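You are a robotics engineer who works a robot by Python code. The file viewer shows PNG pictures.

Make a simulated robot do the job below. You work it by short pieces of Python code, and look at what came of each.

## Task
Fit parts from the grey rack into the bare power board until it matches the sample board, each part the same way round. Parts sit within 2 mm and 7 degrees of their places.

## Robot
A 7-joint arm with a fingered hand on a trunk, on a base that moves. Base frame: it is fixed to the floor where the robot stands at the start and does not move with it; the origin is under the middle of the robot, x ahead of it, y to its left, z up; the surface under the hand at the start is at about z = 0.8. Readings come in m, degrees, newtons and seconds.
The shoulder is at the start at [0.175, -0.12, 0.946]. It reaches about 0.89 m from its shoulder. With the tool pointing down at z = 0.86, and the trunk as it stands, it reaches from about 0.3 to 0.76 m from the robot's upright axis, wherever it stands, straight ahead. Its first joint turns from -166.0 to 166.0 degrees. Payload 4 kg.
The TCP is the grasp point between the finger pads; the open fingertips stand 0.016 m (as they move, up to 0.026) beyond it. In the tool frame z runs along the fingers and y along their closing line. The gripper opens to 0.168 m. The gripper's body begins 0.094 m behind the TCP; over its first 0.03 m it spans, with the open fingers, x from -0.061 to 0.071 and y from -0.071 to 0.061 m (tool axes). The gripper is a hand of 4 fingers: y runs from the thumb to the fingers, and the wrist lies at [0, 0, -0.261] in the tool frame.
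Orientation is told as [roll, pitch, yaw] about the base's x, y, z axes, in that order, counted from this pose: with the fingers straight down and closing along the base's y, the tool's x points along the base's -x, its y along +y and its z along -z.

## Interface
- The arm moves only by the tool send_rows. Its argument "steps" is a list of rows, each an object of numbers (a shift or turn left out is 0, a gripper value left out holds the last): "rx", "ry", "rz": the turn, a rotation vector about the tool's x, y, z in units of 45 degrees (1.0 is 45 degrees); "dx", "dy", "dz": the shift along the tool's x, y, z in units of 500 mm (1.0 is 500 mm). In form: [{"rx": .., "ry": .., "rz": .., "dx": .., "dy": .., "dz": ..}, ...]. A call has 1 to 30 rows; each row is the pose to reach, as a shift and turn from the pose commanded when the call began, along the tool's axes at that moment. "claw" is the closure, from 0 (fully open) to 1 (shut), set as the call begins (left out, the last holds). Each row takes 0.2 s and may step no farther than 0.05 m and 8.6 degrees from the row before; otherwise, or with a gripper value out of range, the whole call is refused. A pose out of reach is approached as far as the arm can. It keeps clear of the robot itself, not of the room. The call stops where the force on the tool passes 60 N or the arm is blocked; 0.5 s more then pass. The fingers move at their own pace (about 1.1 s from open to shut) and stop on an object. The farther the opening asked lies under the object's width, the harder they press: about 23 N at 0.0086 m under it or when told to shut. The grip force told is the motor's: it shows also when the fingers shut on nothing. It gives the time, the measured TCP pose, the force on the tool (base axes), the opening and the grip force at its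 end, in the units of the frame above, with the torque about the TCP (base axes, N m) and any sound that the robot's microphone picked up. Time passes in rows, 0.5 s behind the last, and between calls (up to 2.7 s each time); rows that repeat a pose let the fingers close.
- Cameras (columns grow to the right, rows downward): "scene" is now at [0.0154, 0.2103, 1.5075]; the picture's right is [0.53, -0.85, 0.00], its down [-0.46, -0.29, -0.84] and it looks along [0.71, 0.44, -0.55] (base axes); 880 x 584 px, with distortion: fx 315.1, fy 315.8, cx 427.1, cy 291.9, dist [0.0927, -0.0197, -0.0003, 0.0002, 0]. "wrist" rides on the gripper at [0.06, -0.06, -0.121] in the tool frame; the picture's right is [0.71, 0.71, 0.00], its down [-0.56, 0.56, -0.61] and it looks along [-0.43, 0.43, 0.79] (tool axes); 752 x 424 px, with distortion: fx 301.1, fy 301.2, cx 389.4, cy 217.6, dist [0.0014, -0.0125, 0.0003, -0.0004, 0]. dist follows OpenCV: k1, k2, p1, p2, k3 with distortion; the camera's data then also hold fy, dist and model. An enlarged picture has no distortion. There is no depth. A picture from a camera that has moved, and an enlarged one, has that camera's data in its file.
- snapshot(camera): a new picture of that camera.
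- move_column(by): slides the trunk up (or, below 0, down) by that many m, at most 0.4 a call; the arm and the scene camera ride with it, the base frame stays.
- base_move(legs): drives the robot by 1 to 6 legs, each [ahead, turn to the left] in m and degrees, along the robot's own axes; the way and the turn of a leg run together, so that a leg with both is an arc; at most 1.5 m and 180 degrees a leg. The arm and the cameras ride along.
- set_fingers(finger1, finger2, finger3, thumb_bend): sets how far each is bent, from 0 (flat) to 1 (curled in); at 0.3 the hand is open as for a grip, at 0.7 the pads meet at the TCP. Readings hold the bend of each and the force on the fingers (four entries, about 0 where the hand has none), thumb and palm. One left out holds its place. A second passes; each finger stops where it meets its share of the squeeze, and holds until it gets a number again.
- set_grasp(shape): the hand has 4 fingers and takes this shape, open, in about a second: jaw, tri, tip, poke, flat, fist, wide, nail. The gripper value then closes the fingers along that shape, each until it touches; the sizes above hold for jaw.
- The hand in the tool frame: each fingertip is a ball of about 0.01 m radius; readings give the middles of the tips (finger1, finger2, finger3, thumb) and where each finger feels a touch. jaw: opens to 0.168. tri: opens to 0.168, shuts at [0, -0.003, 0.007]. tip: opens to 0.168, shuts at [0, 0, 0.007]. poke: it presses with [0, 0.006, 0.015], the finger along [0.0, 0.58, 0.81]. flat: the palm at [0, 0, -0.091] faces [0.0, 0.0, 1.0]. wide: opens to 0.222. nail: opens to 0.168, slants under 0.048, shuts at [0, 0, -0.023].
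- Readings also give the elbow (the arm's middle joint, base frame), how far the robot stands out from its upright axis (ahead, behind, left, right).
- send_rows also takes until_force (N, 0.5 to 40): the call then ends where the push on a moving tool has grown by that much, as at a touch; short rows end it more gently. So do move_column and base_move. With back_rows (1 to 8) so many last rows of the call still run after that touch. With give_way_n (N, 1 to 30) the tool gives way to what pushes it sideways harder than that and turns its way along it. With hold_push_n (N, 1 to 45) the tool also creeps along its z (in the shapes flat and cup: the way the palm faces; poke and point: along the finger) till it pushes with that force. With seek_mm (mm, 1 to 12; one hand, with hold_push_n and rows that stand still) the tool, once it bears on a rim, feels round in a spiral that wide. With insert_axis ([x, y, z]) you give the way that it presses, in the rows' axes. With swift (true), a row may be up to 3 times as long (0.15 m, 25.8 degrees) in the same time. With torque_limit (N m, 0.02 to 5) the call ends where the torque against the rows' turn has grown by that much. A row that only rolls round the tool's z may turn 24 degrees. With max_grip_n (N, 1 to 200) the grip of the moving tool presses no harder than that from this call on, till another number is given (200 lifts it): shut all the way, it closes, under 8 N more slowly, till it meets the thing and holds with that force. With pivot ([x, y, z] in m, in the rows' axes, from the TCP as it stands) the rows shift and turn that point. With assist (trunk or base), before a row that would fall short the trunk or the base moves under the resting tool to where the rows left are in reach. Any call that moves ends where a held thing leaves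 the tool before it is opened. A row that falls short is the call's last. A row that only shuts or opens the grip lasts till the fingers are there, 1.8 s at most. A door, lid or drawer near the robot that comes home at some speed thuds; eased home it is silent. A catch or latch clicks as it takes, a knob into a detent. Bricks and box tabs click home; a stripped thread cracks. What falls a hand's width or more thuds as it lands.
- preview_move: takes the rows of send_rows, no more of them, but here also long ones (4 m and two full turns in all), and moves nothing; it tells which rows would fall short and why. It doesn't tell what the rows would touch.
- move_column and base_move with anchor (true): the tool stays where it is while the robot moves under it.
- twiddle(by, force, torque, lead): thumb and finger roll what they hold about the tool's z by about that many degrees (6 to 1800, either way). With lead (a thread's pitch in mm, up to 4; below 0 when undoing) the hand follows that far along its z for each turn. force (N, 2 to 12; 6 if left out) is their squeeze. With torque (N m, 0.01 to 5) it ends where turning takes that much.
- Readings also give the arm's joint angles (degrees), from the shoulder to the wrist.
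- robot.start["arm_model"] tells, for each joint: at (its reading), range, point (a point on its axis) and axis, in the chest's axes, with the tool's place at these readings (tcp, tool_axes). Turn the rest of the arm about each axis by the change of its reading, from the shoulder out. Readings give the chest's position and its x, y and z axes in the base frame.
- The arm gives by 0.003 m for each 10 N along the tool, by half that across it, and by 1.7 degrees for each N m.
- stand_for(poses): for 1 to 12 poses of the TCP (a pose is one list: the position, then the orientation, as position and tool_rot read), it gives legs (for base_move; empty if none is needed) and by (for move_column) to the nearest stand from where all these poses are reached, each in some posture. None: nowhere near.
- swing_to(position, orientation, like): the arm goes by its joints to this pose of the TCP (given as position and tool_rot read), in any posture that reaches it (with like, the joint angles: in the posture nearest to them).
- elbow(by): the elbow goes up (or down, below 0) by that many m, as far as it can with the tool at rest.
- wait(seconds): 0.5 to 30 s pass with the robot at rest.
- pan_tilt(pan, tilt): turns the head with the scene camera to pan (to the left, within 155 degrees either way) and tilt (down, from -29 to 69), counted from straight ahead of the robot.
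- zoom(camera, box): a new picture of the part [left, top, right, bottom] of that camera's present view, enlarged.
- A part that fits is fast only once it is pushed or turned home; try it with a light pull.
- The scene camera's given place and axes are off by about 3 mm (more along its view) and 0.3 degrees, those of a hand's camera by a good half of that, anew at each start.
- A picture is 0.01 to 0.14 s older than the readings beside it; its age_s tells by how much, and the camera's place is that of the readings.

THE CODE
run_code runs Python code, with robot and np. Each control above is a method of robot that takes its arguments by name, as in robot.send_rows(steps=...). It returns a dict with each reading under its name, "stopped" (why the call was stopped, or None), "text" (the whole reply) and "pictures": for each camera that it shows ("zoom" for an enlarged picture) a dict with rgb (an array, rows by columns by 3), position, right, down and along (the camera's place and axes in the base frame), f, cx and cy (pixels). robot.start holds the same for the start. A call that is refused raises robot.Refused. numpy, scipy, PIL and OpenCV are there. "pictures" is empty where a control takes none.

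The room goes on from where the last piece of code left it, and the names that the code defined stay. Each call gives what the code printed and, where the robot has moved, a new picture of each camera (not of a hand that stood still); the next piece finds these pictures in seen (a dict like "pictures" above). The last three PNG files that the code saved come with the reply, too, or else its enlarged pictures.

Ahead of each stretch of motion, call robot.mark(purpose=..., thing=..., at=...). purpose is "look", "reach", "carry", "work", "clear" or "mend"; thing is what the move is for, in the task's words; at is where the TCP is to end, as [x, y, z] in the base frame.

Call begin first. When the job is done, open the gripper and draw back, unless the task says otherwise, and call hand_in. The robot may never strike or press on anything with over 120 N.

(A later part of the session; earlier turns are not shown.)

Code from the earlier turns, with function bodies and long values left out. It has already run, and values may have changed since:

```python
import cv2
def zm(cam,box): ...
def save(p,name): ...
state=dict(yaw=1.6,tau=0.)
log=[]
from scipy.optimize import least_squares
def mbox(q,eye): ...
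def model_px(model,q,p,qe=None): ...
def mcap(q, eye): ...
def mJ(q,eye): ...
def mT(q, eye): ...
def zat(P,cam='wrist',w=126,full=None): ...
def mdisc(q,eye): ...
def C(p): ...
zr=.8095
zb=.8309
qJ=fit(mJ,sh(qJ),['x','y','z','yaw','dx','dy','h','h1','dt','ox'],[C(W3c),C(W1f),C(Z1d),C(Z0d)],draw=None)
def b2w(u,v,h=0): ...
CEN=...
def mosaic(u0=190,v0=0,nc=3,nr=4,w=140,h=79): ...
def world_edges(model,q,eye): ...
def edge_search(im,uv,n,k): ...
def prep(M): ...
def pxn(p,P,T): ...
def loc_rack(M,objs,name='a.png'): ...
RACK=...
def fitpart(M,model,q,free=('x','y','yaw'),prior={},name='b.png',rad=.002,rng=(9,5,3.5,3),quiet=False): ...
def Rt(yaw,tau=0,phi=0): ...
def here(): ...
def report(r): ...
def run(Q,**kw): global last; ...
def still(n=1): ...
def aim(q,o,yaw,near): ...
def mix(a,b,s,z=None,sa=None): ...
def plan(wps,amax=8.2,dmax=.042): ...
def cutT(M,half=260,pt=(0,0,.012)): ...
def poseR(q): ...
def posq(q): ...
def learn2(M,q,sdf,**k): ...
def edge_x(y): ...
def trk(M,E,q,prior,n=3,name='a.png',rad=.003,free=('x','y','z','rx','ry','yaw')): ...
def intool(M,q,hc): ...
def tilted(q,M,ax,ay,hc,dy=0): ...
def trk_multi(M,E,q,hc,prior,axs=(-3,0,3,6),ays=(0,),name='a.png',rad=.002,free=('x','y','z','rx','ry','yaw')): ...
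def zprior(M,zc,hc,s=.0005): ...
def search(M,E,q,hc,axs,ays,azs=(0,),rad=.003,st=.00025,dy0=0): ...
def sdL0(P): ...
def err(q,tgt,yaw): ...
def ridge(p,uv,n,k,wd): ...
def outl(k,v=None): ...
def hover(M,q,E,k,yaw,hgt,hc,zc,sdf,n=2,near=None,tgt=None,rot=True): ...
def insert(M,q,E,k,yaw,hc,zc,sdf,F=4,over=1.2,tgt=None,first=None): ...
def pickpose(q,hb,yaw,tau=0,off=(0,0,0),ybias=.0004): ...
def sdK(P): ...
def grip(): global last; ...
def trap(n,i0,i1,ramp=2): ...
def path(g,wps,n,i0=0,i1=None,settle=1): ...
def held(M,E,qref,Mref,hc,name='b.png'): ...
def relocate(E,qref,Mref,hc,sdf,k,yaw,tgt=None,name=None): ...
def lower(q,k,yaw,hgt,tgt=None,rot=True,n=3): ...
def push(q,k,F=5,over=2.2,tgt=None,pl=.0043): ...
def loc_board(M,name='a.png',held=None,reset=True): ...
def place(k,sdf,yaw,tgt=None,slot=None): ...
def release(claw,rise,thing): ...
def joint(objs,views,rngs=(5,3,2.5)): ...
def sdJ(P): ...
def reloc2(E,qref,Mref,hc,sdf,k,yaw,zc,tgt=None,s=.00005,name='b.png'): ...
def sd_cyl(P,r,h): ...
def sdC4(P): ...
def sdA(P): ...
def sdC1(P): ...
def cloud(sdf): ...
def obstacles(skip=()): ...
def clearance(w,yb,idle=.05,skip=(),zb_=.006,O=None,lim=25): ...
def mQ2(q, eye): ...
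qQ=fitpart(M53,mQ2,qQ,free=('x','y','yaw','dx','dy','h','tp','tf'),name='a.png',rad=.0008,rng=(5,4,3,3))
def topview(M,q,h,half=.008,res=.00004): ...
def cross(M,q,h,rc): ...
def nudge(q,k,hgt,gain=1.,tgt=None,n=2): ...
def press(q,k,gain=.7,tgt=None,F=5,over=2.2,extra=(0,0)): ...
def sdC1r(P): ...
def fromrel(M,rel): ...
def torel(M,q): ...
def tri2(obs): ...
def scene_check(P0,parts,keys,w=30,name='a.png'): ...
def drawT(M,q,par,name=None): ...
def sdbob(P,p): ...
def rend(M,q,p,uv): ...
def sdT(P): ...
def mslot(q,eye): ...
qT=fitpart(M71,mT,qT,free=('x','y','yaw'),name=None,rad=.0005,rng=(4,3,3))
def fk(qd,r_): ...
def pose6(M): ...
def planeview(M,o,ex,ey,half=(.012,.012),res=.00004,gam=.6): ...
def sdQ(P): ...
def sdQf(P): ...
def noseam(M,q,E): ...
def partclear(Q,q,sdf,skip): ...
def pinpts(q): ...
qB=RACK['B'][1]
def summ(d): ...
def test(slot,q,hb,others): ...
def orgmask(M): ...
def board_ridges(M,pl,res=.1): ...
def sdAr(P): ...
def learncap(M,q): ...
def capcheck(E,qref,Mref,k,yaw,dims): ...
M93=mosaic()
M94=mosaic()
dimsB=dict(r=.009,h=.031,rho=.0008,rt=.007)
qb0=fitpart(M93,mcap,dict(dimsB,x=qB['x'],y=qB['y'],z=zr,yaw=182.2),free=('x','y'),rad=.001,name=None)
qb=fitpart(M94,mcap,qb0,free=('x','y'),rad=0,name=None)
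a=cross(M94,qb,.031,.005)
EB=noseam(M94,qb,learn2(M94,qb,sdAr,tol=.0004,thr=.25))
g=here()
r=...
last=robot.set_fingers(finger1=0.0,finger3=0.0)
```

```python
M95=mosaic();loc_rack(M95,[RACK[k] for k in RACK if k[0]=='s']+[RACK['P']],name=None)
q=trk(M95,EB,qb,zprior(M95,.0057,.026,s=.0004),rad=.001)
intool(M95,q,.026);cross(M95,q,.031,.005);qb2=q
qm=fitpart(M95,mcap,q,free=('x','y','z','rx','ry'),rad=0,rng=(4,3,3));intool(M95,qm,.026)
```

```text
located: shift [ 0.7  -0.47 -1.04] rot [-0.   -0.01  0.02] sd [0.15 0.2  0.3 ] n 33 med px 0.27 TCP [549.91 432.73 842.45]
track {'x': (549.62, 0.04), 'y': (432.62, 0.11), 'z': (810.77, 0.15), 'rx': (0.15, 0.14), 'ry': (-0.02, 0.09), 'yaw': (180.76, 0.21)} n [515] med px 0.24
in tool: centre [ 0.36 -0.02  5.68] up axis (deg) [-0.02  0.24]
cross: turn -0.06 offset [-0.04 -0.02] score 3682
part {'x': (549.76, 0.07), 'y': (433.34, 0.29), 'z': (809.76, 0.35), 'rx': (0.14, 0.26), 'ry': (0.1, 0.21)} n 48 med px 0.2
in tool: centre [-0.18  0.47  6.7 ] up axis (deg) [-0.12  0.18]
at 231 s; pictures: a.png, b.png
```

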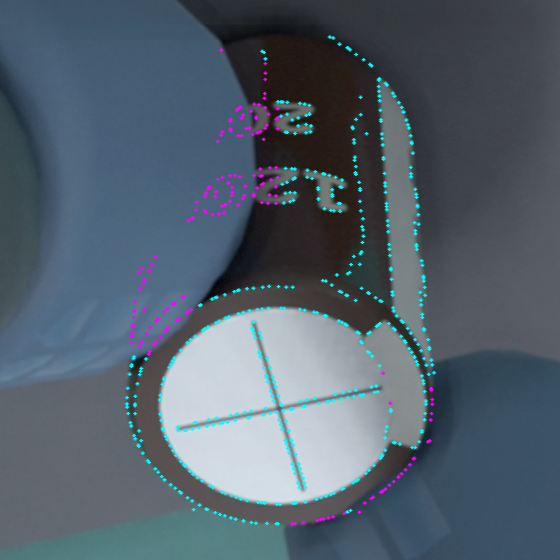

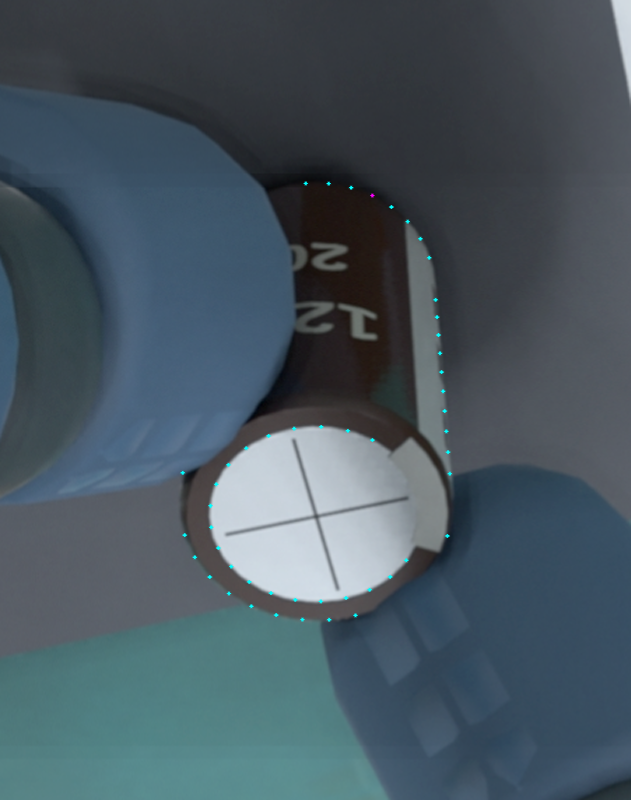

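```python
robot.mark(purpose='carry',thing='brown capacitor C2',at=[float(v) for v in b2w(*CEN['C2'],31.7)])
g=aim(qb2,b2w(*CEN['C2'],9),92.2,-57.8);print(g*[1e3,1e3,1e3,1,1,1]);g[:2]-=[.0028,.0008]
Q=path(g,[(2,0,.851),(5,.05,.897),(10,.55,.916),(15,.99,.908)],19,i0=3,i1=16,settle=2)
cl=[summ(clearance(w,15.5,.15,skip=('B',))) for w in Q];print(cl);pcl=partclear(Q,qb2,sdA,('B',));print(pcl)
w=aim(qb2,b2w(*CEN['C2'],0),92.2,-57.8);print(clearance(w,15.5,.05),clearance(w,20.5,.05,zb_=.007))
if min(pcl)>8 and min(c[1] for c in cl if c!=99)>6: r=run(Q)
```

```text
[627.7436 657.9948 871.5849 -56.361    0.0975   0.1104]
rows 21 step mm 29.2 deg 8.1
[99, 99, 99, 99, 99, 99, 99, 99, 99, 99, 99, 99, 99, 99, 99, ('Q1* pinch', 24.5), ('Q1* pinch', 16.8), ('C3* pinch', 13.3), ('C3* pinch', 11.4), ('C3* pinch', 11.4), ('C3* pinch', 11.4)]
[37, 37, 37, 41, 47, 51, 60, 57, 39, 34, 26, 20, 13, 15, 20, 18, 19, 19, 19, 19, 19]
{'L1* pinch': 10.2, 'T1* pinch': 13.2, 'Q1* pinch': 12.5, 'C3* pinch': 10.1, 'board pinch': 9.9} {'L1* pinch': 9.3, 'T1* pinch': 9.3, 'Q1* pinch': 13.4, 'C3* pinch': 8.1, 'board pinch': 8.2}
aim [624.9 657.2 871.6] [-56.4   0.1   0.1]
t 235.2 stop: None pos [0.6252, 0.6574, 0.872] [-0.2, 0.1, -56.4] F [-0.7, 0.2, 0.4] T [-0.02, 0.0, 0.02] gap 0.1096 grip 12.3
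  bend [0.07, 0.67, 0.0, 0.66] tips [0.0001, 0.0161, 0.0064] [0.0, -0.0151, 0.0067] ff [0.0, 12.5, 0.0, 0.1, 12.5, 0.1] ['mean force: [0.25, 0.51, -0.31]', 'touch: [-, [-0.0003, 0.0095, 0.0067], -, [0.0004, -0.008, 0.006]]']
at 235 s; pictures: scene, wrist
```

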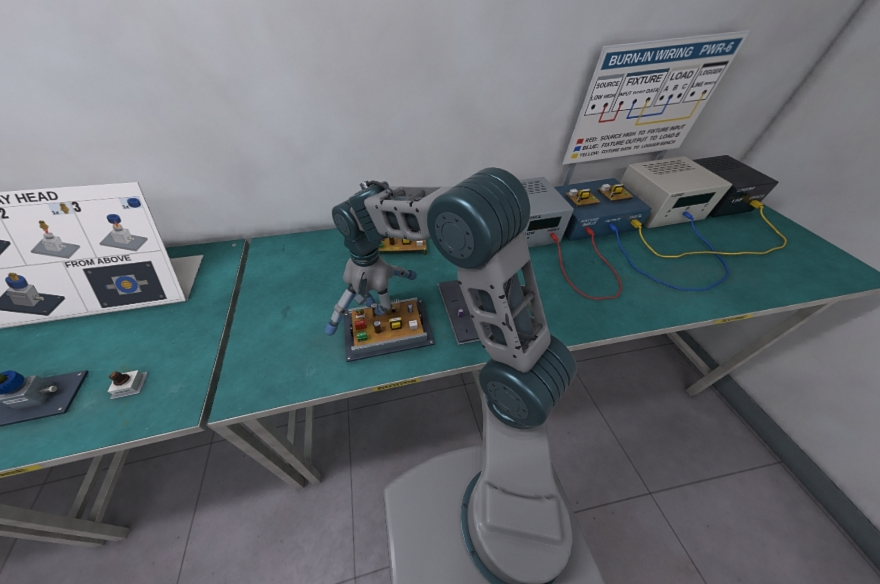

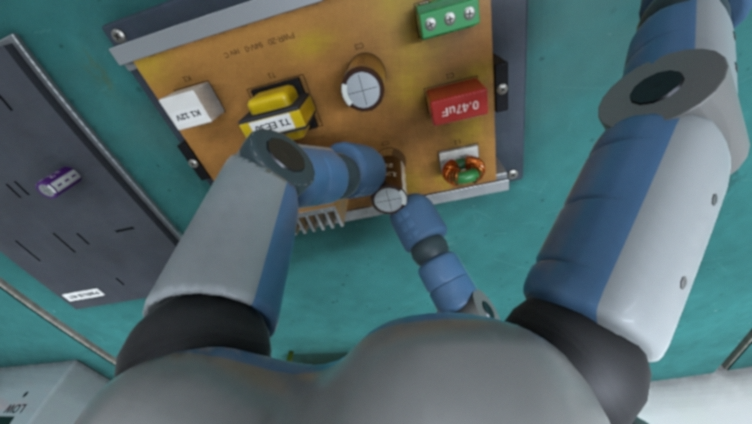

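```python
M96,q=reloc2(EB,qb2,M95,.026,sdA,'C2',92.2,.0057,s=.00005)
qh=held(M96,EB,qb2,M95,.026,name=None);err(qh,b2w(*CEN['C2']),92.2)
save(zat(b2w(*CEN['C2'],8),cam='scene',w=50),'c.png')
loc_board(M96,held=(sdA,q),name='a.png')
```

```text
board: rot [-0.02 -0.04 -0.04] sd at part [0.02 0.02 0.06] holes 0 / 0 lines 208 / 209 med px 0.25 TCP [626.98 657.57 872.06] [-56.42   0.13   0.09]
track {'x': (626.66, 0.08), 'y': (657.77, 0.04), 'z': (840.35, 0.05), 'rx': (-0.01, 0.09), 'ry': (-0.04, 0.16), 'yaw': (-0.25, 0.22)} n [458] med px 0.24
in tool: centre [ 0.28 -0.    5.7 ] up axis (deg) [0.01 0.22]
pin centre minus target mm [-0.9  -0.53  5.15] yaw err -0.07 lean [0.32 0.07]
  body over board 9.45
track {'x': (626.64, 0.02), 'y': (657.78, 0.01)} n [458] med px 0.24
  moved in hand [ 0.06 -0.05  0.  ]
pin centre minus target mm [-0.93 -0.52  5.17] yaw err 0.18 lean [0.36 0.06]
board: rot [-0.02 -0.05 -0.04] sd at part [0.02 0.02 0.06] holes 0 / 0 lines 209 / 210 med px 0.25 TCP [626.98 657.57 872.05] [-56.42   0.13   0.1 ]
at 235 s; pictures: b.png, c.png, a.png
```

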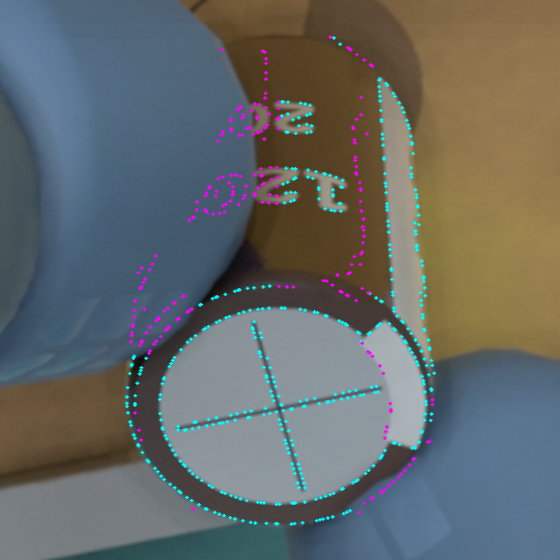

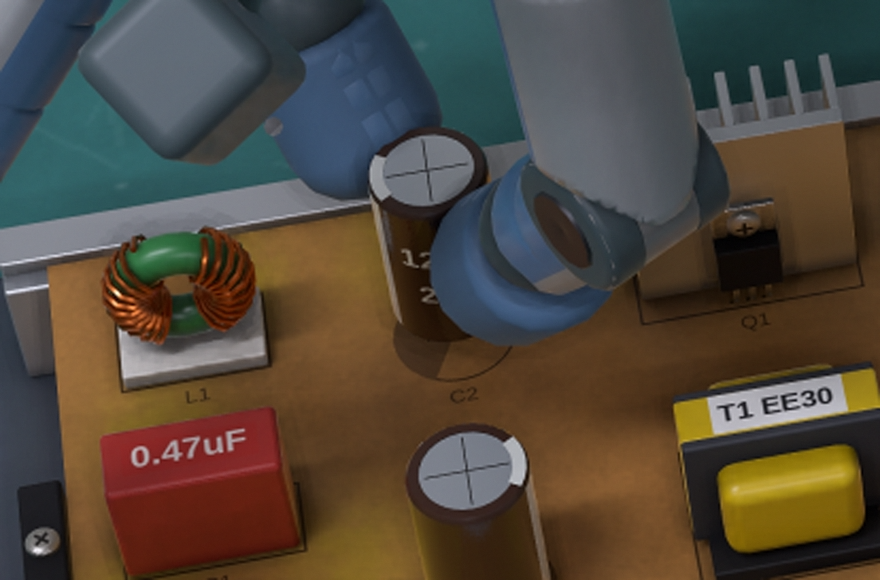

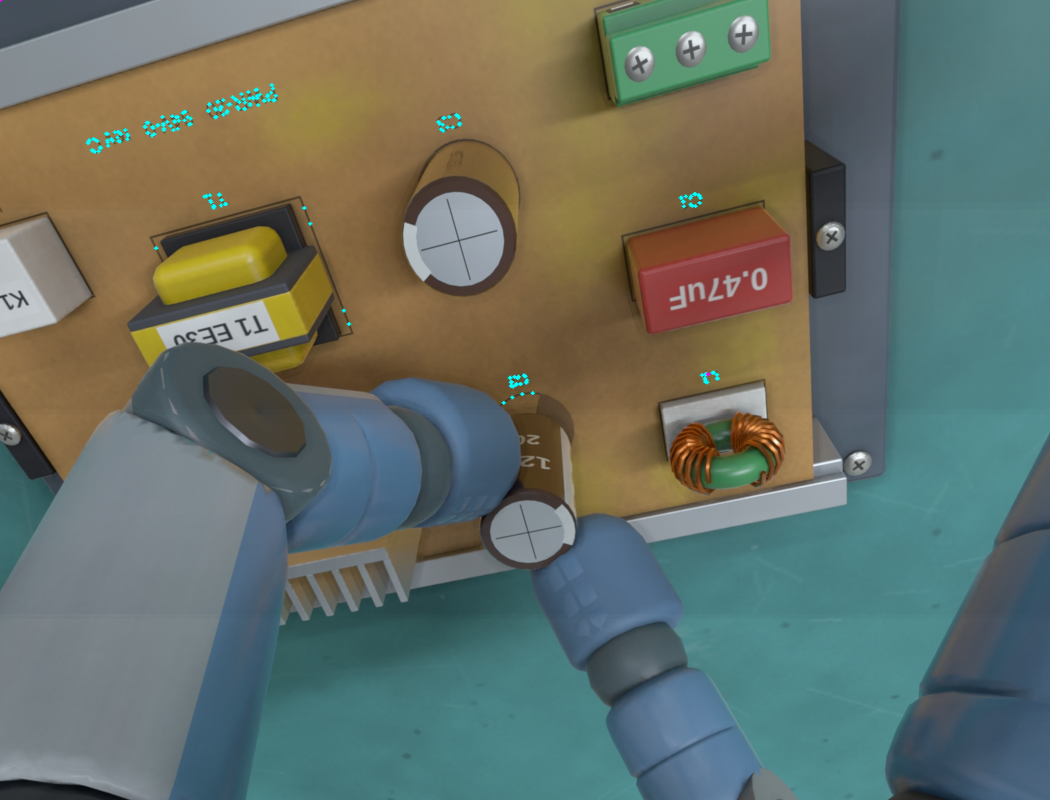

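```python
g=here();g[:3]+=b2w(*CEN['C2'],.7)-(posq(q)+poseR(q)@[0,0,-.0043])-[.0002,0,0]
r=run(np.vstack([plan([(g,3)]),[g,g]]))
```

```text
rows 3 max step mm 2.2 deg 0.0
aim [627.7 658.1 867.6] [-56.4   0.1   0.1]
t 236.3 stop: None pos [0.6263, 0.6571, 0.8673] [-0.1, 0.1, -56.4] F [0.0, 0.7, -0.7] T [-0.02, 0.01, 0.0] gap 0.1096 grip 12.3
  bend [0.07, 0.67, 0.0, 0.66] tips [0.0001, 0.0161, 0.0064] [0.0, -0.0151, 0.0067] ff [0.0, 12.5, 0.0, 0.0, 12.6, 0.0] ['mean force: [-0.28, -0.16, -0.04]', 'touch: [-, [0.0002, 0.0093, 0.0057], -, [-0.0004, -0.0077, 0.0061]]']
at 236 s; pictures: scene, wrist
```

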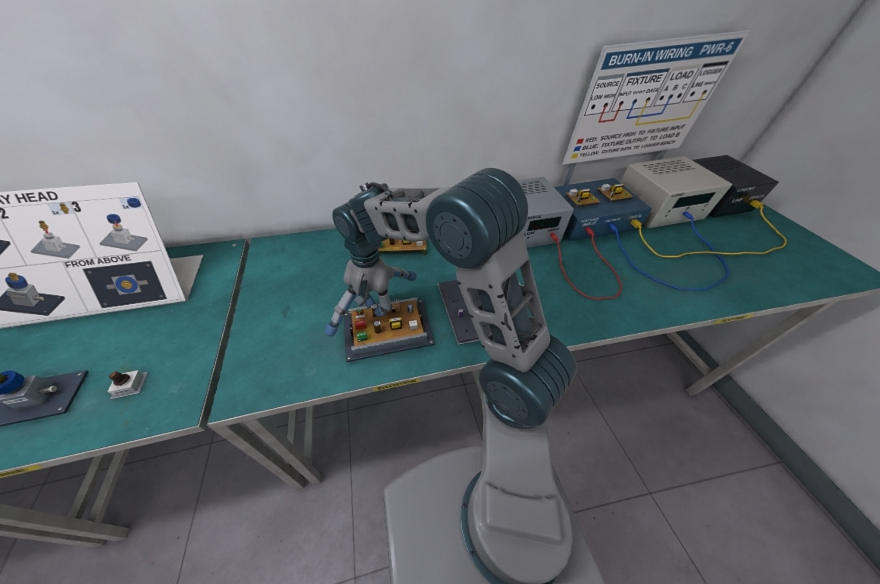

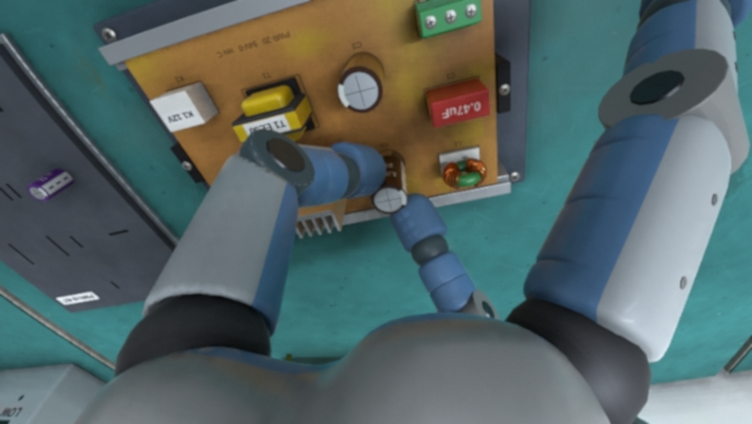

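```python
M97,q=reloc2(EB,qb2,M95,.026,sdA,'C2',92.2,.0057,s=.00005)
Pe,Te,we=world_edges(mcap,q|dimsB,C(seen['scene'])['position'])
z,pcs=scene_check(b2w(20,25,10),[Pe],['C2','T1','C1','Q1','L1'],w=30,name='c.png')
```

```text
board: rot [-0.02 -0.07 -0.02] sd at part [0.02 0.02 0.06] holes 0 / 0 lines 206 / 206 med px 0.25 TCP [628.11 657.96 867.08] [-56.39   0.18   0.06]
track {'x': (627.8, 0.08), 'y': (658.19, 0.04), 'z': (835.38, 0.05), 'rx': (-0.02, 0.09), 'ry': (-0.04, 0.16), 'yaw': (-0.24, 0.22)} n [459] med px 0.23
in tool: centre [0.28 0.   5.7 ] up axis (deg) [0.02 0.22]
pin centre minus target mm [ 0.23 -0.1   0.18] yaw err -0.03 lean [0.32 0.02]
  body over board 4.48
scene shift px (np.float64(1.0), np.float64(4.0))
at 236 s; pictures: b.png, c.png
```

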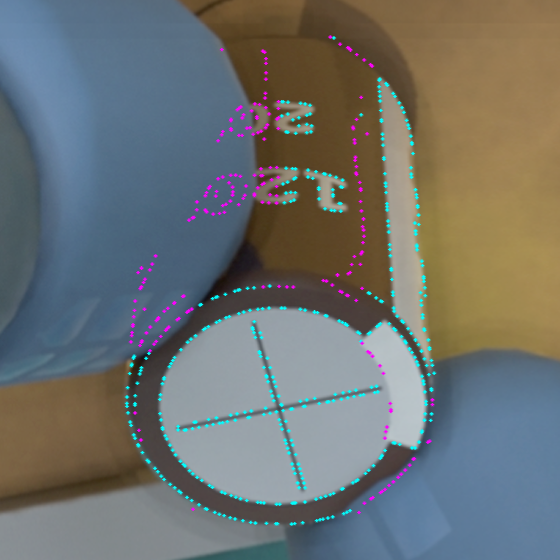

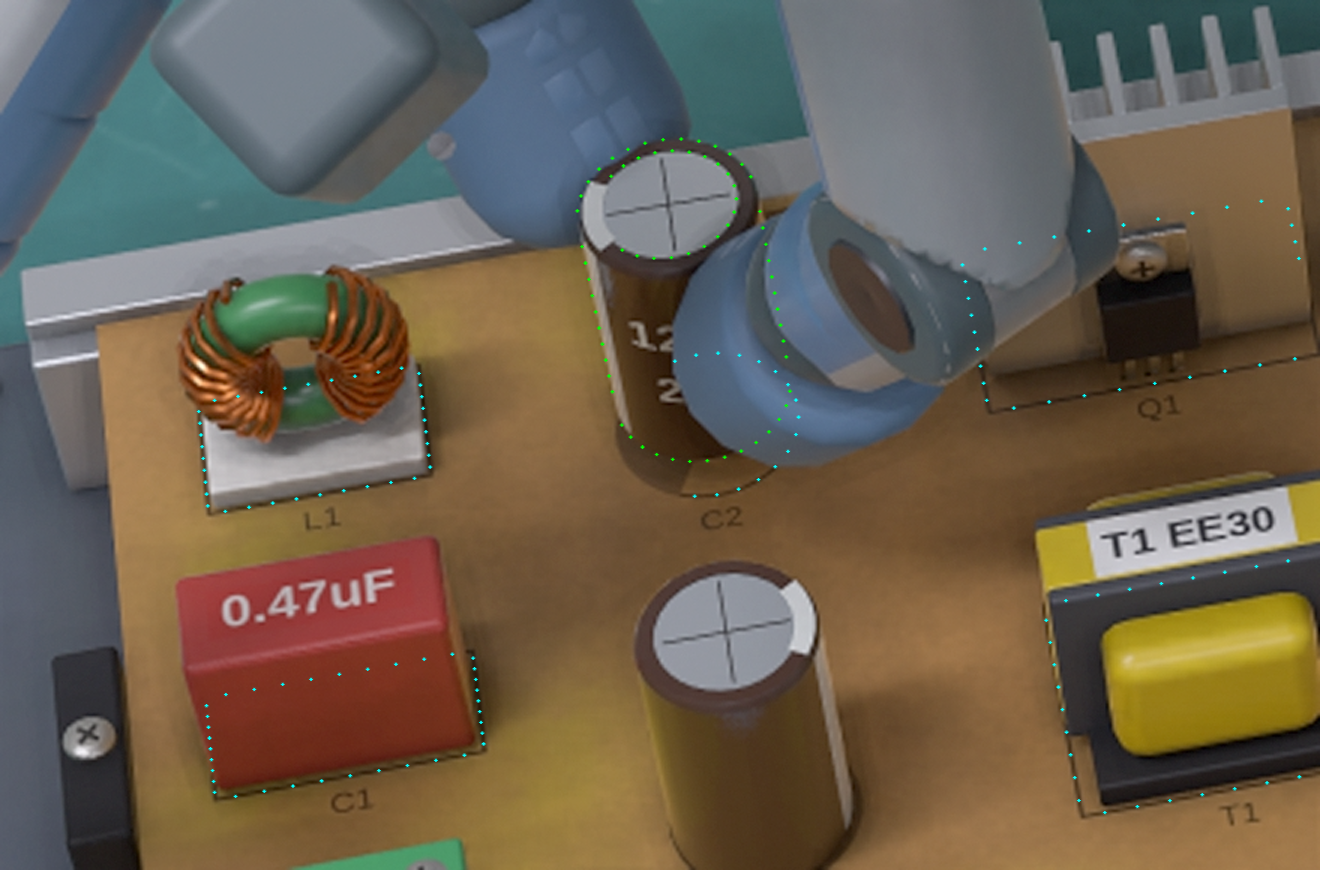

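```python
g0=here();g=g0.copy();g[:3]+=[-.0002,.0001,-.0062]
r=run(np.array([mix(g0,g,s) for s in (.22,.42,.6,.76,.9,1)]),until_force=4)
```

```text
aim [627.9 658.1 860.9] [-56.4   0.1   0.1]
t 238.2 stop: stopped in row 6: the force on the tool changed by as much as was asked; the commanded pose now lies on the row's line, as far along as the tool got pos [0.6259, 0.6585, 0.8618] [-0.1, 0.1, -56.4] F [1.1, 0.7, 2.3] T [-0.01, 0.01, 0.02] gap 0.1096 grip 13.1
  bend [0.07, 0.67, 0.0, 0.66] tips [0.0001, 0.0161, 0.0064] [0.0, -0.0151, 0.0067] ff [0.0, 13.5, 0.0, 0.0, 13.3, 0.1] ['touch: [-, [0.0001, 0.0089, 0.0052], -, [0.0004, -0.0087, 0.006]]', "stopped in row 6: the force on the tool changed by as much as was asked; the commanded pose now lies on the row's line, as far along as the tool got"]
at 238 s; pictures: scene, wrist
```

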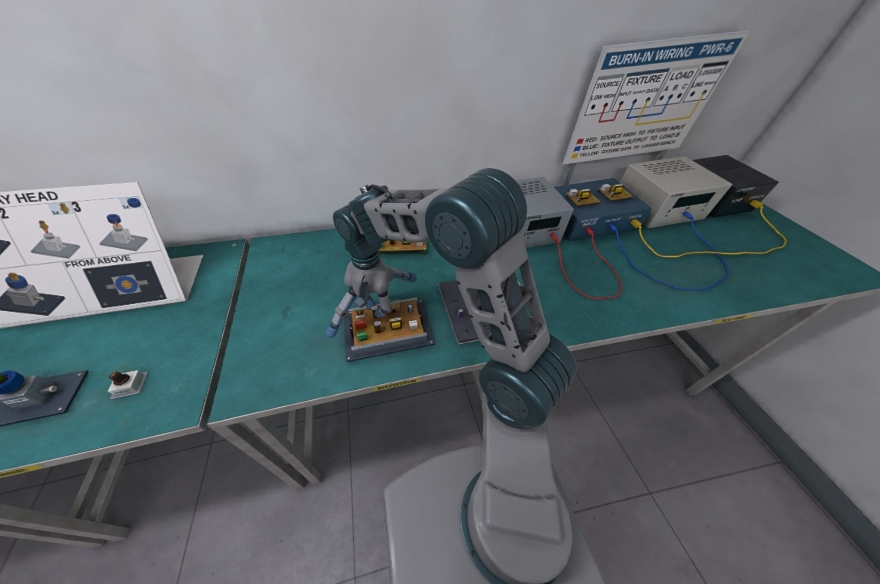

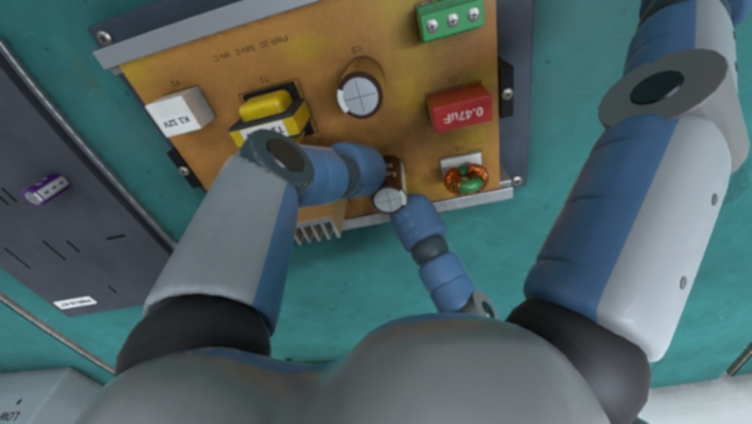

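```python
M98,q=reloc2(EB,qb2,M95,.026,sdA,'C2',92.2,.0055,s=.001)
Pe,Te,we=world_edges(mcap,dict(dimsB,x=b2w(*CEN['C2'])[0],y=b2w(*CEN['C2'])[1],z=zb,yaw=92.2),C(seen['scene'])['position'])
z,pcs=scene_check(b2w(20,25,10),[Pe],['C2','T1','C1','Q1','L1'],w=30,name='c.png')
```

```text
board: rot [-0.01 -0.01 -0.08] sd at part [0.02 0.02 0.07] holes 0 / 0 lines 186 / 186 med px 0.23 TCP [627.14 658.03 862.76] [-56.39   0.03  -0.  ]
track {'x': (627.04, 0.12), 'y': (658.16, 0.04), 'z': (831.1, 0.17), 'rx': (-0.03, 0.09), 'ry': (-0.28, 0.16), 'yaw': (-0.26, 0.22)} n [463] med px 0.23
in tool: centre [ 0.23 -0.01  5.66] up axis (deg) [0.17 0.03]
pin centre minus target mm [-0.5  -0.15 -4.1 ] yaw err -0.06 lean [-0.06  0.13]
  body over board 0.2
scene shift px (np.float64(1.5), np.float64(4.0))
at 238 s; pictures: b.png, c.png
```

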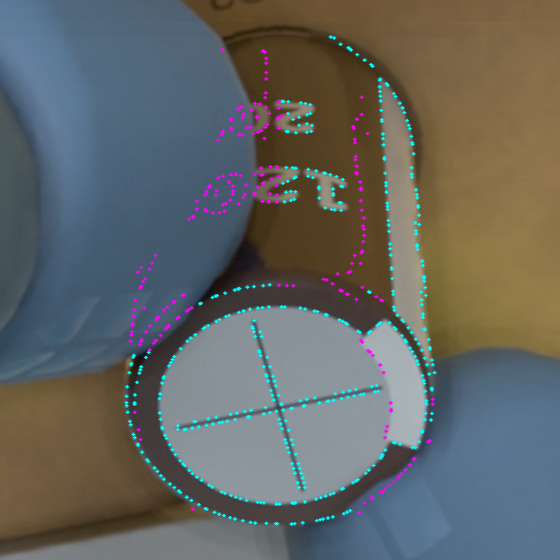

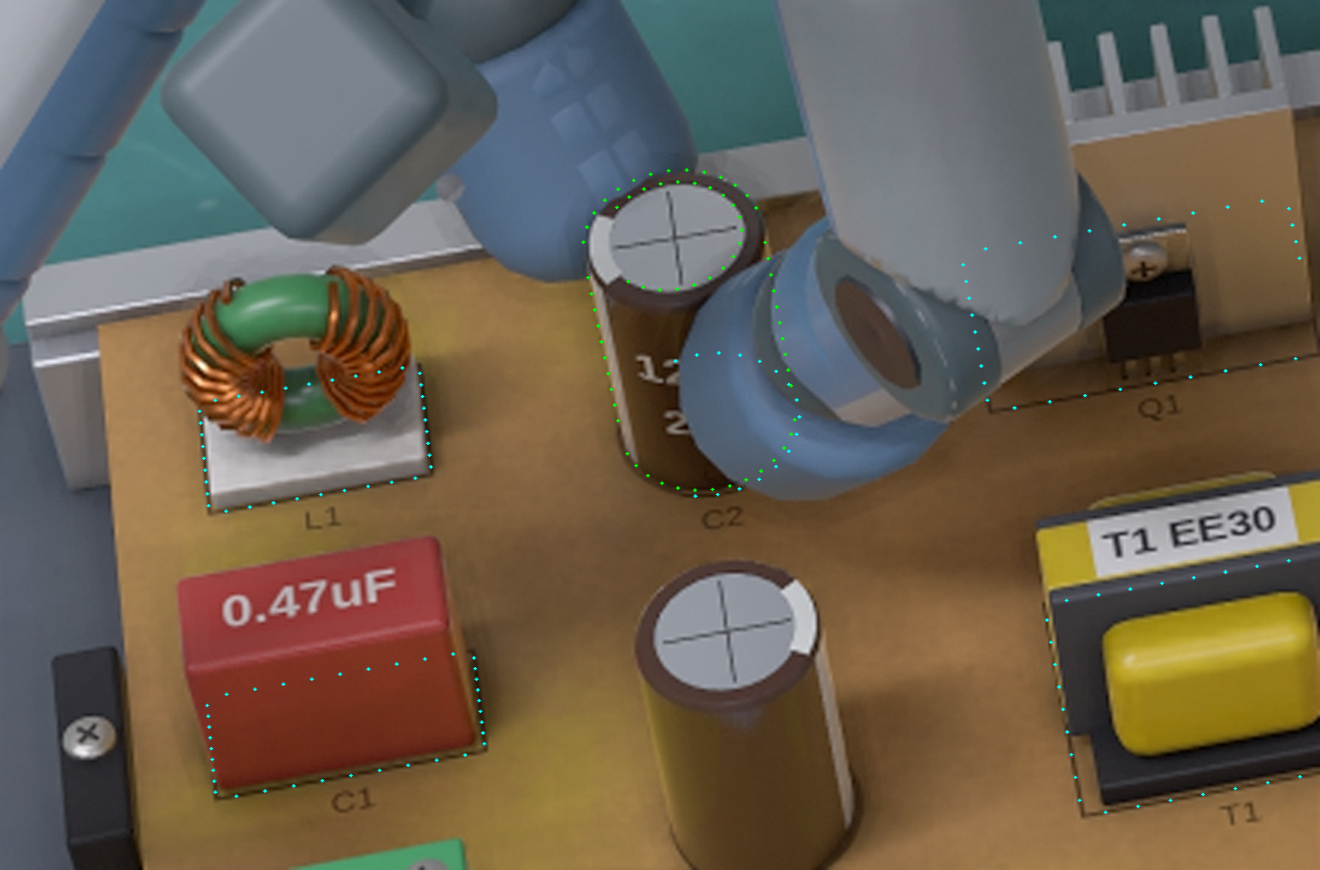

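```python
place('B',sdA,92.2,slot='C2')
r=release(0.855,.045,'brown capacitor C2')
g=np.r_[.585,.47,1.00,-56.4,0,0]
robot.mark(purpose='clear',thing='power board',at=[float(v) for v in g[:3]])
Q=path(g,[(3,.12,.955),(6,.6,.992)],10,settle=1)
r=run(Q,claw=0.0)
```

```text
rows 4 max step mm 18.5 deg 0.0
aim [627.1 658.  907.8] [-56.4   0.1   0.1]
t 240.2 stop: None pos [0.6244, 0.6586, 0.9085] [-0.1, 0.1, -56.4] F [0.5, 0.7, 0.6] T [-0.01, -0.02, 0.02] gap 0.0245 grip 0.1
  bend [0.04, 0.64, 0.05, 0.64] tips [0.0008, 0.0209, 0.0075] [-0.0004, -0.0227, 0.0057] ff [0.2, 0.0, 0.0, 0.0, 0.0, 0.0] []
rows 11 step mm 39.0 deg 0.0
aim [ 585.  470. 1000.] [-56.4   0.    0. ]
t 242.7 stop: None pos [0.5821, 0.4707, 0.9995] [-0.1, 0.1, -56.4] F [-0.3, 0.1, 0.2] T [-0.02, -0.02, 0.0] gap 0.1674 grip 0.0
  bend [0.04, 0.29, 0.05, 0.29] tips [-0.0001, 0.0939, 0.0071] [0.0008, -0.0942, 0.0059] ff [0.0, 0.0, 0.1, 0.1, 0.0, 0.1] []
at 243 s; pictures: scene, wrist
```

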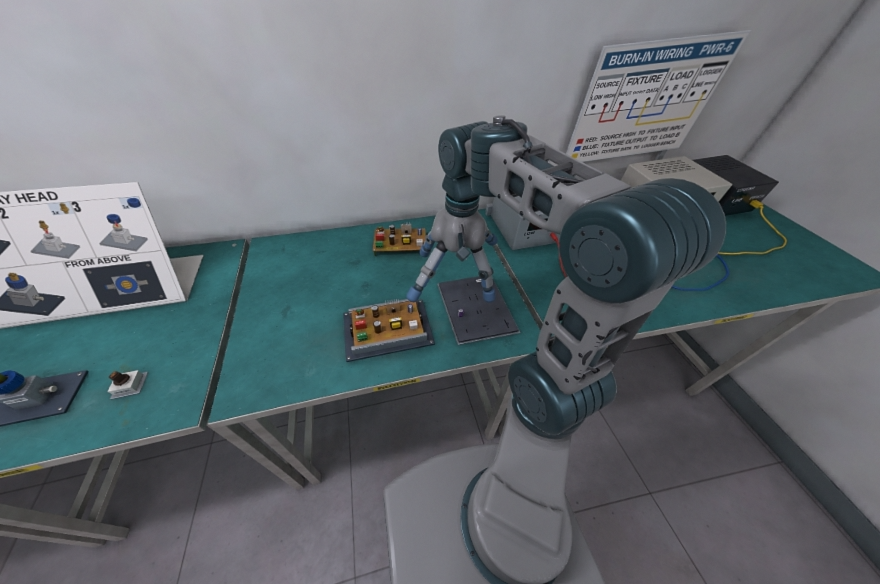

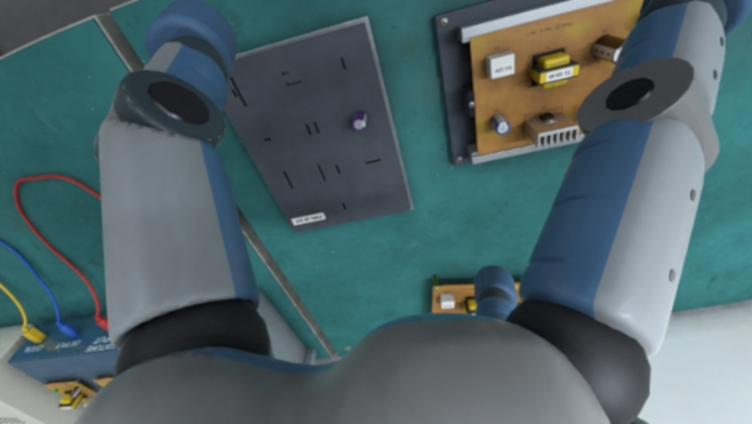

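```python
zb_=zat(b2w(0,0,12),cam='scene',w=84);zs_=zm('scene',[368,218,432,260]);save(zb_,'a.png');save(zs_,'b.png')
save(zat(np.array([.62,.39,.81]),cam='scene',w=130),'c.png')
```

```text
at 243 s; pictures: a.png, b.png, c.png
```

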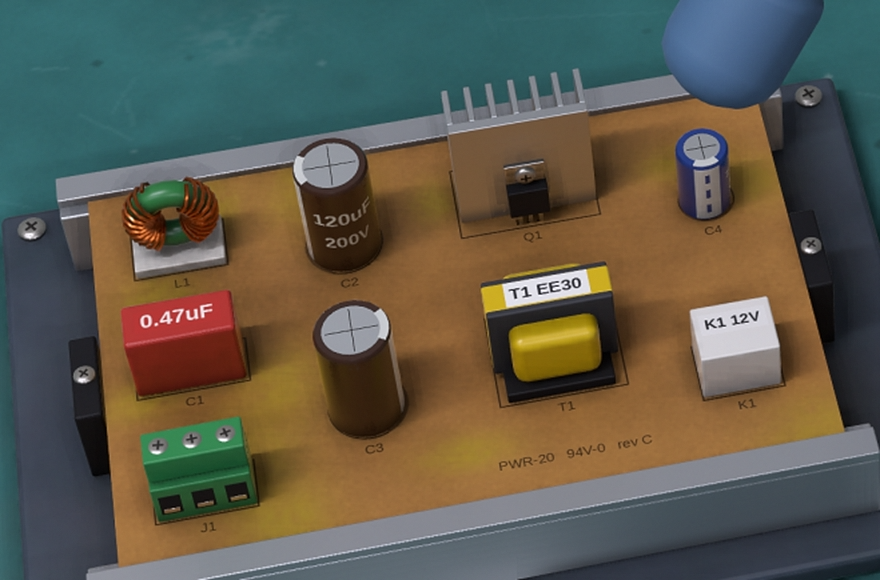

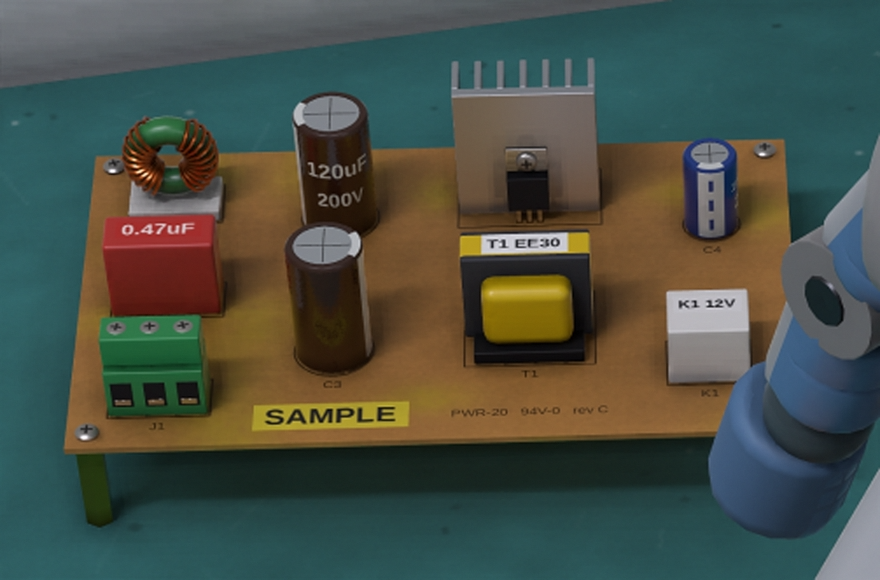

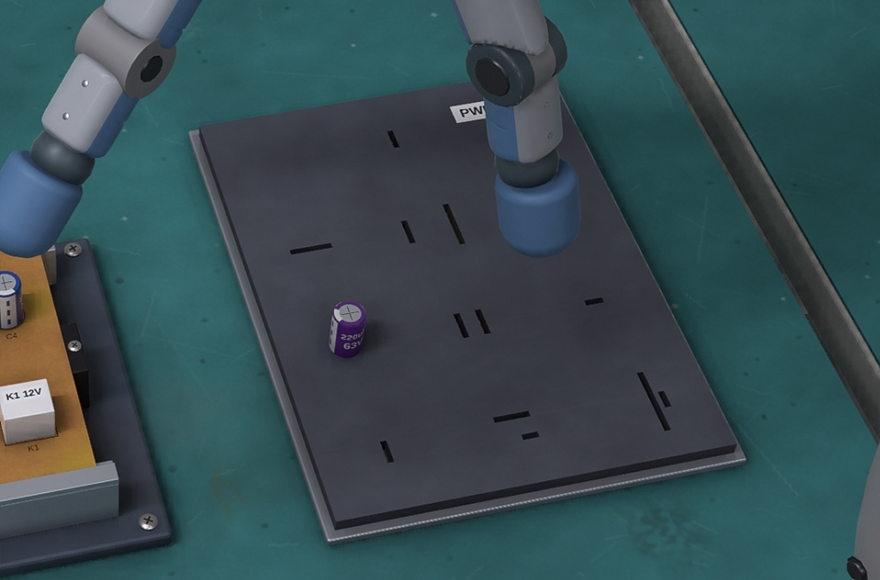

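```python
eye=C(seen['scene'])['position']
def nomq(k,yaw,**d): p=b2w(*CEN[k]);return dict(d,x=p[0],y=p[1],z=zb,yaw=yaw)
mods={'J1':(mJ,nomq('J1',-177.8,**{k:qJ[k] for k in('dx','dy','h','h1','dt','ox','rho')})),'C1':(mbox,nomq('C1',-87.8,dx=.026,dy=.012,h=.021,rho=.0008)),'K1':(mbox,nomq('K1',2.2,dx=.0154,dy=.019,h=.0153,rho=.0004)),
'L1':(mbox,nomq('L1',-87.8,dx=.0218,dy=.0139,h=.0028,rho=.0002)),'C2':(mcap,nomq('C2',92.2,**dimsB)),'C3':(mcap,nomq('C3',-87.8,**dimsB)),'C4':(mcap,nomq('C4',182.2,r=.0065,h=.021,rho=.0008,rt=.0045)),
'T1':(mT,dict(nomq('T1',-87.8,**{k:qT[k] for k in('dx','dc','h','bx','by','hb')}),z=zb+.0004)),'Q1':(mQ2,nomq('Q1',-87.8,**{k:qQ[k] for k in('dx','dy','h','tp','tf')}))}
Ps=[]
for k,(m,q_) in mods.items():
    Pe,Te,we=world_edges(m,q_,eye);Ps.append(Pe[we>0])
z1,p1=scene_check(b2w(0,40,12),Ps,['L1','C1','J1','T1','Q1'],w=58,name='a.png')
z2,p2=scene_check(b2w(2,-38,12),Ps,['K1','T1','Q1','C1'],w=58,name='b.png')
for k,(m,q_) in mods.items():
    z_,pc=(z1,p1) if CEN[k][1]>0 else (z2,p2);im=prep(z_);x=np.zeros(3)
    for rg in(6,4,3):
        qq=dict(q_,x=q_['x']+x[0]/1e3,y=q_['y']+x[1]/1e3,yaw=q_['yaw']+x[2]);P,T,w=world_edges(m,qq,eye);uv,n=pxn(pc,P,T);mm,ww=edge_search(im,uv,n,rg);ww=ww*w
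        x=least_squares(lambda y:np.r_[((model_px(m,dict(q_,x=q_['x']+y[0]/1e3,y=q_['y']+y[1]/1e3,yaw=q_['yaw']+y[2]),pc,qq)[0]-mm)*n).sum(1)*ww,y[2]*.2],x+1e-3,loss='cauchy').x
    print(k,'offset mm',x[:2].round(2),'turn',x[2].round(1))
a=zat(b2w(*CEN['L1'],12),cam='scene',w=20)['rgb'];b=zm('scene',[373,224,388,236])['rgb']
save(np.hstack([a[:,150:730],cv2.resize(b,(int(b.shape[1]*a.shape[0]/b.shape[0]),a.shape[0]))]),'c.png')
```

```text
scene shift px (np.float64(2.5), np.float64(3.0))
scene shift px (np.float64(2.0), np.float64(3.5))
J1 offset mm [ 0.06 -0.17] turn 0.6
C1 offset mm [-0.11  0.12] turn 0.8
K1 offset mm [0.28 0.35] turn -0.4
L1 offset mm [-0.06 -0.09] turn -0.6
C2 offset mm [-0.55 -0.16] turn -3.3
C3 offset mm [-0.41  0.3 ] turn 6.5
C4 offset mm [-0.43  0.36] turn -7.0
T1 offset mm [-0.02  0.41] turn -0.1
Q1 offset mm [-0.48 -0.24] turn -0.1
at 243 s; pictures: a.png, b.png, c.png
```

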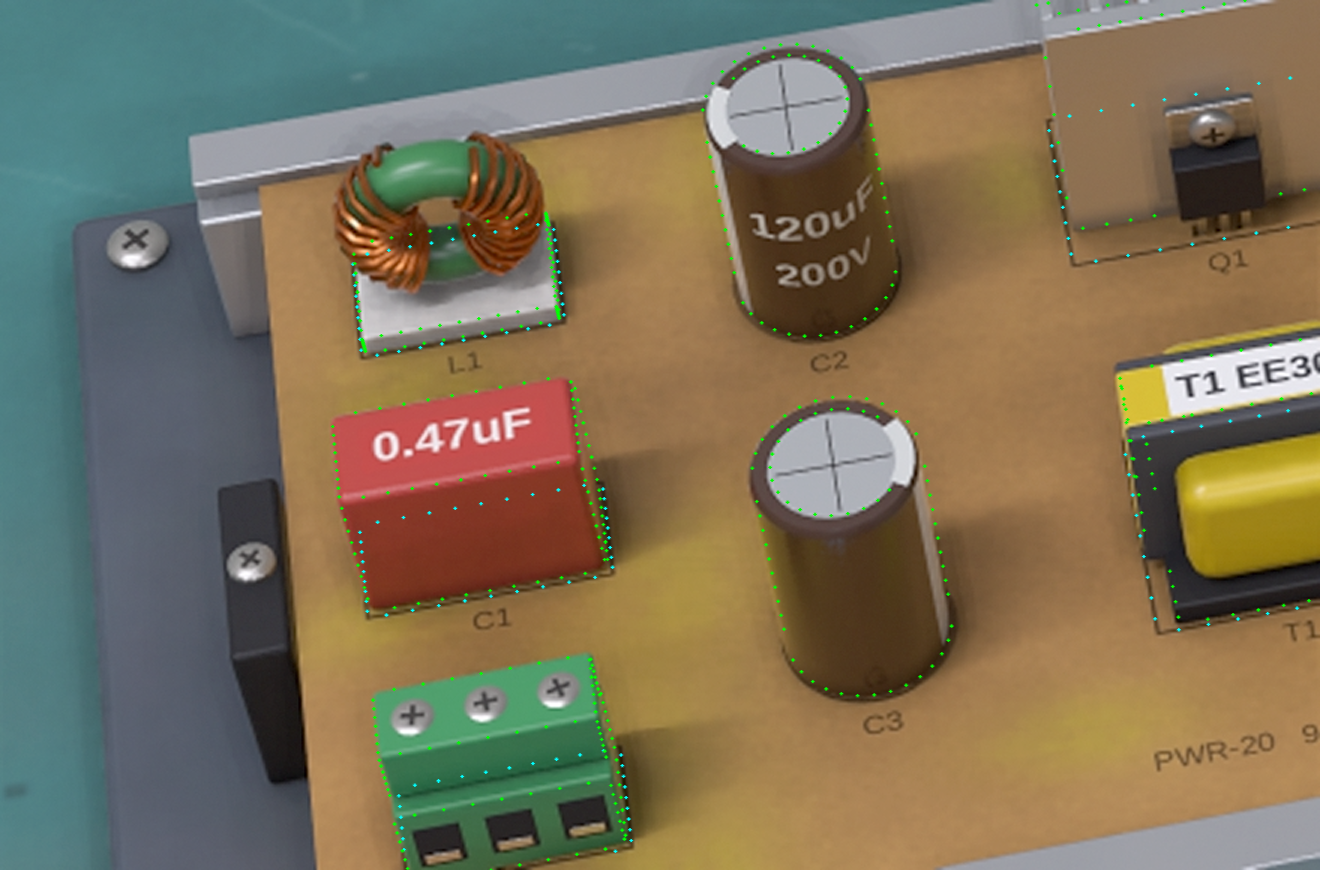

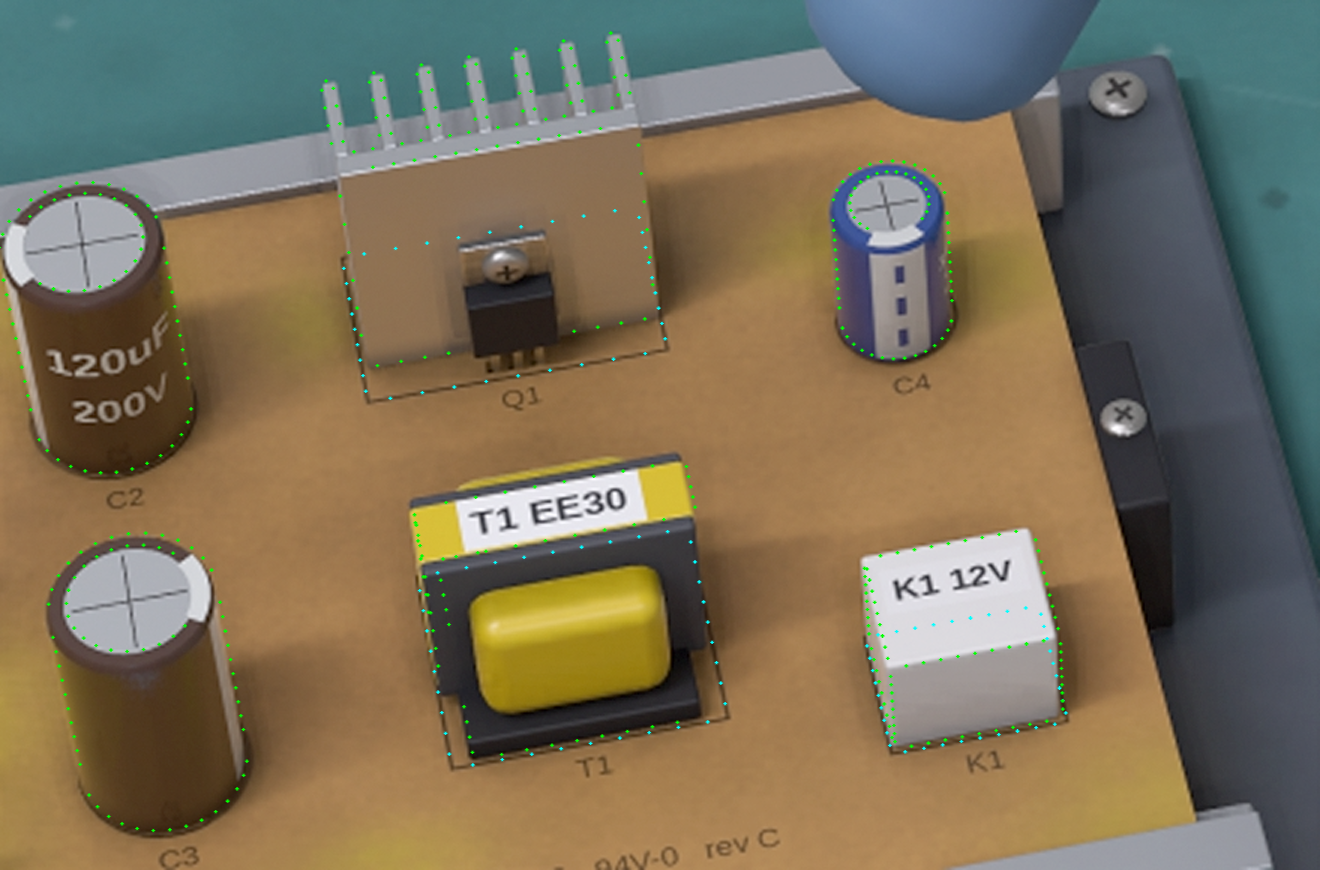

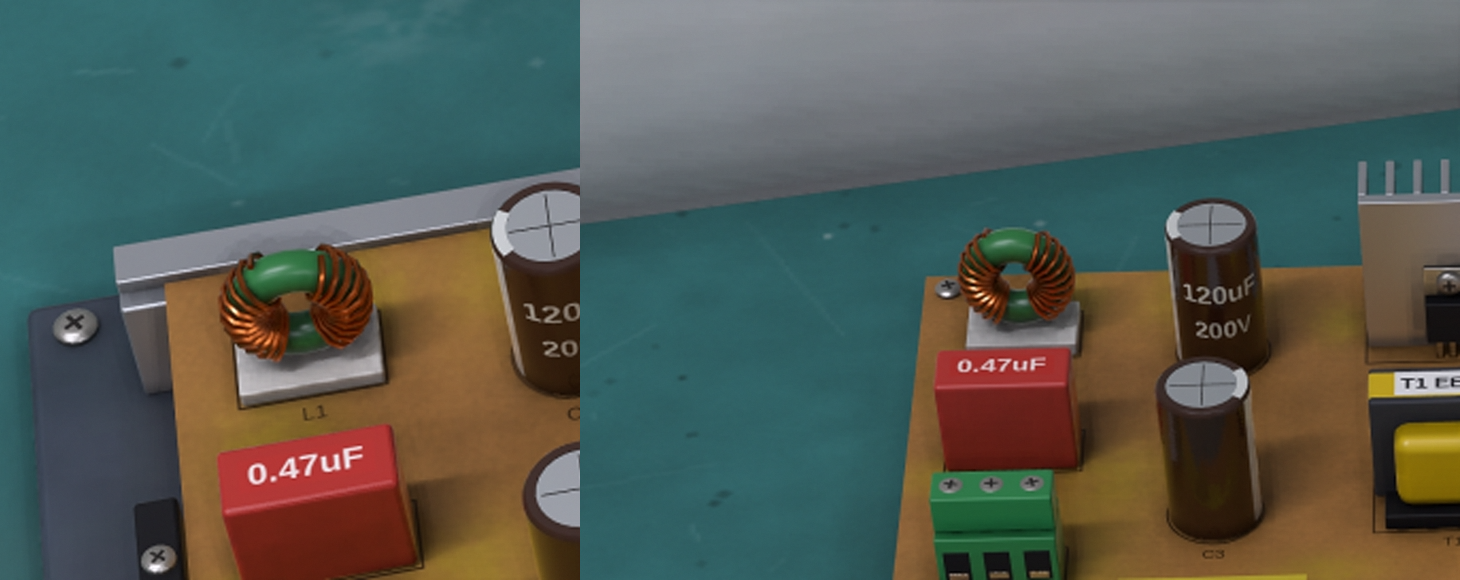

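```python
for k,off,z_,pc,rc in (('C2',(-.55,-.16),z1,p1,.005),('C3',(-.41,.3),z1,p1,.005),('C4',(-.43,.36),z2,p2,.003)):
    q_=dict(mods[k][1]);q_['x']+=off[0]/1e3;q_['y']+=off[1]/1e3;zz=dict(z_,cx=pc['cx'],cy=pc['cy']);print(k,end=' ');cross(zz,q_,q_['h'],rc)
```

```text
C2 cross: turn -0.1 offset [-0.04 -0.06] score 1461
C3 cross: turn 0.43 offset [-0.08  0.02] score 1674
C4 cross: turn 0.74 offset [-0.02 -0.01] score 1377
at 243 s; pictures: none, as the robot has not moved
```

Request:
hand_in()

```text
Handed in.
```

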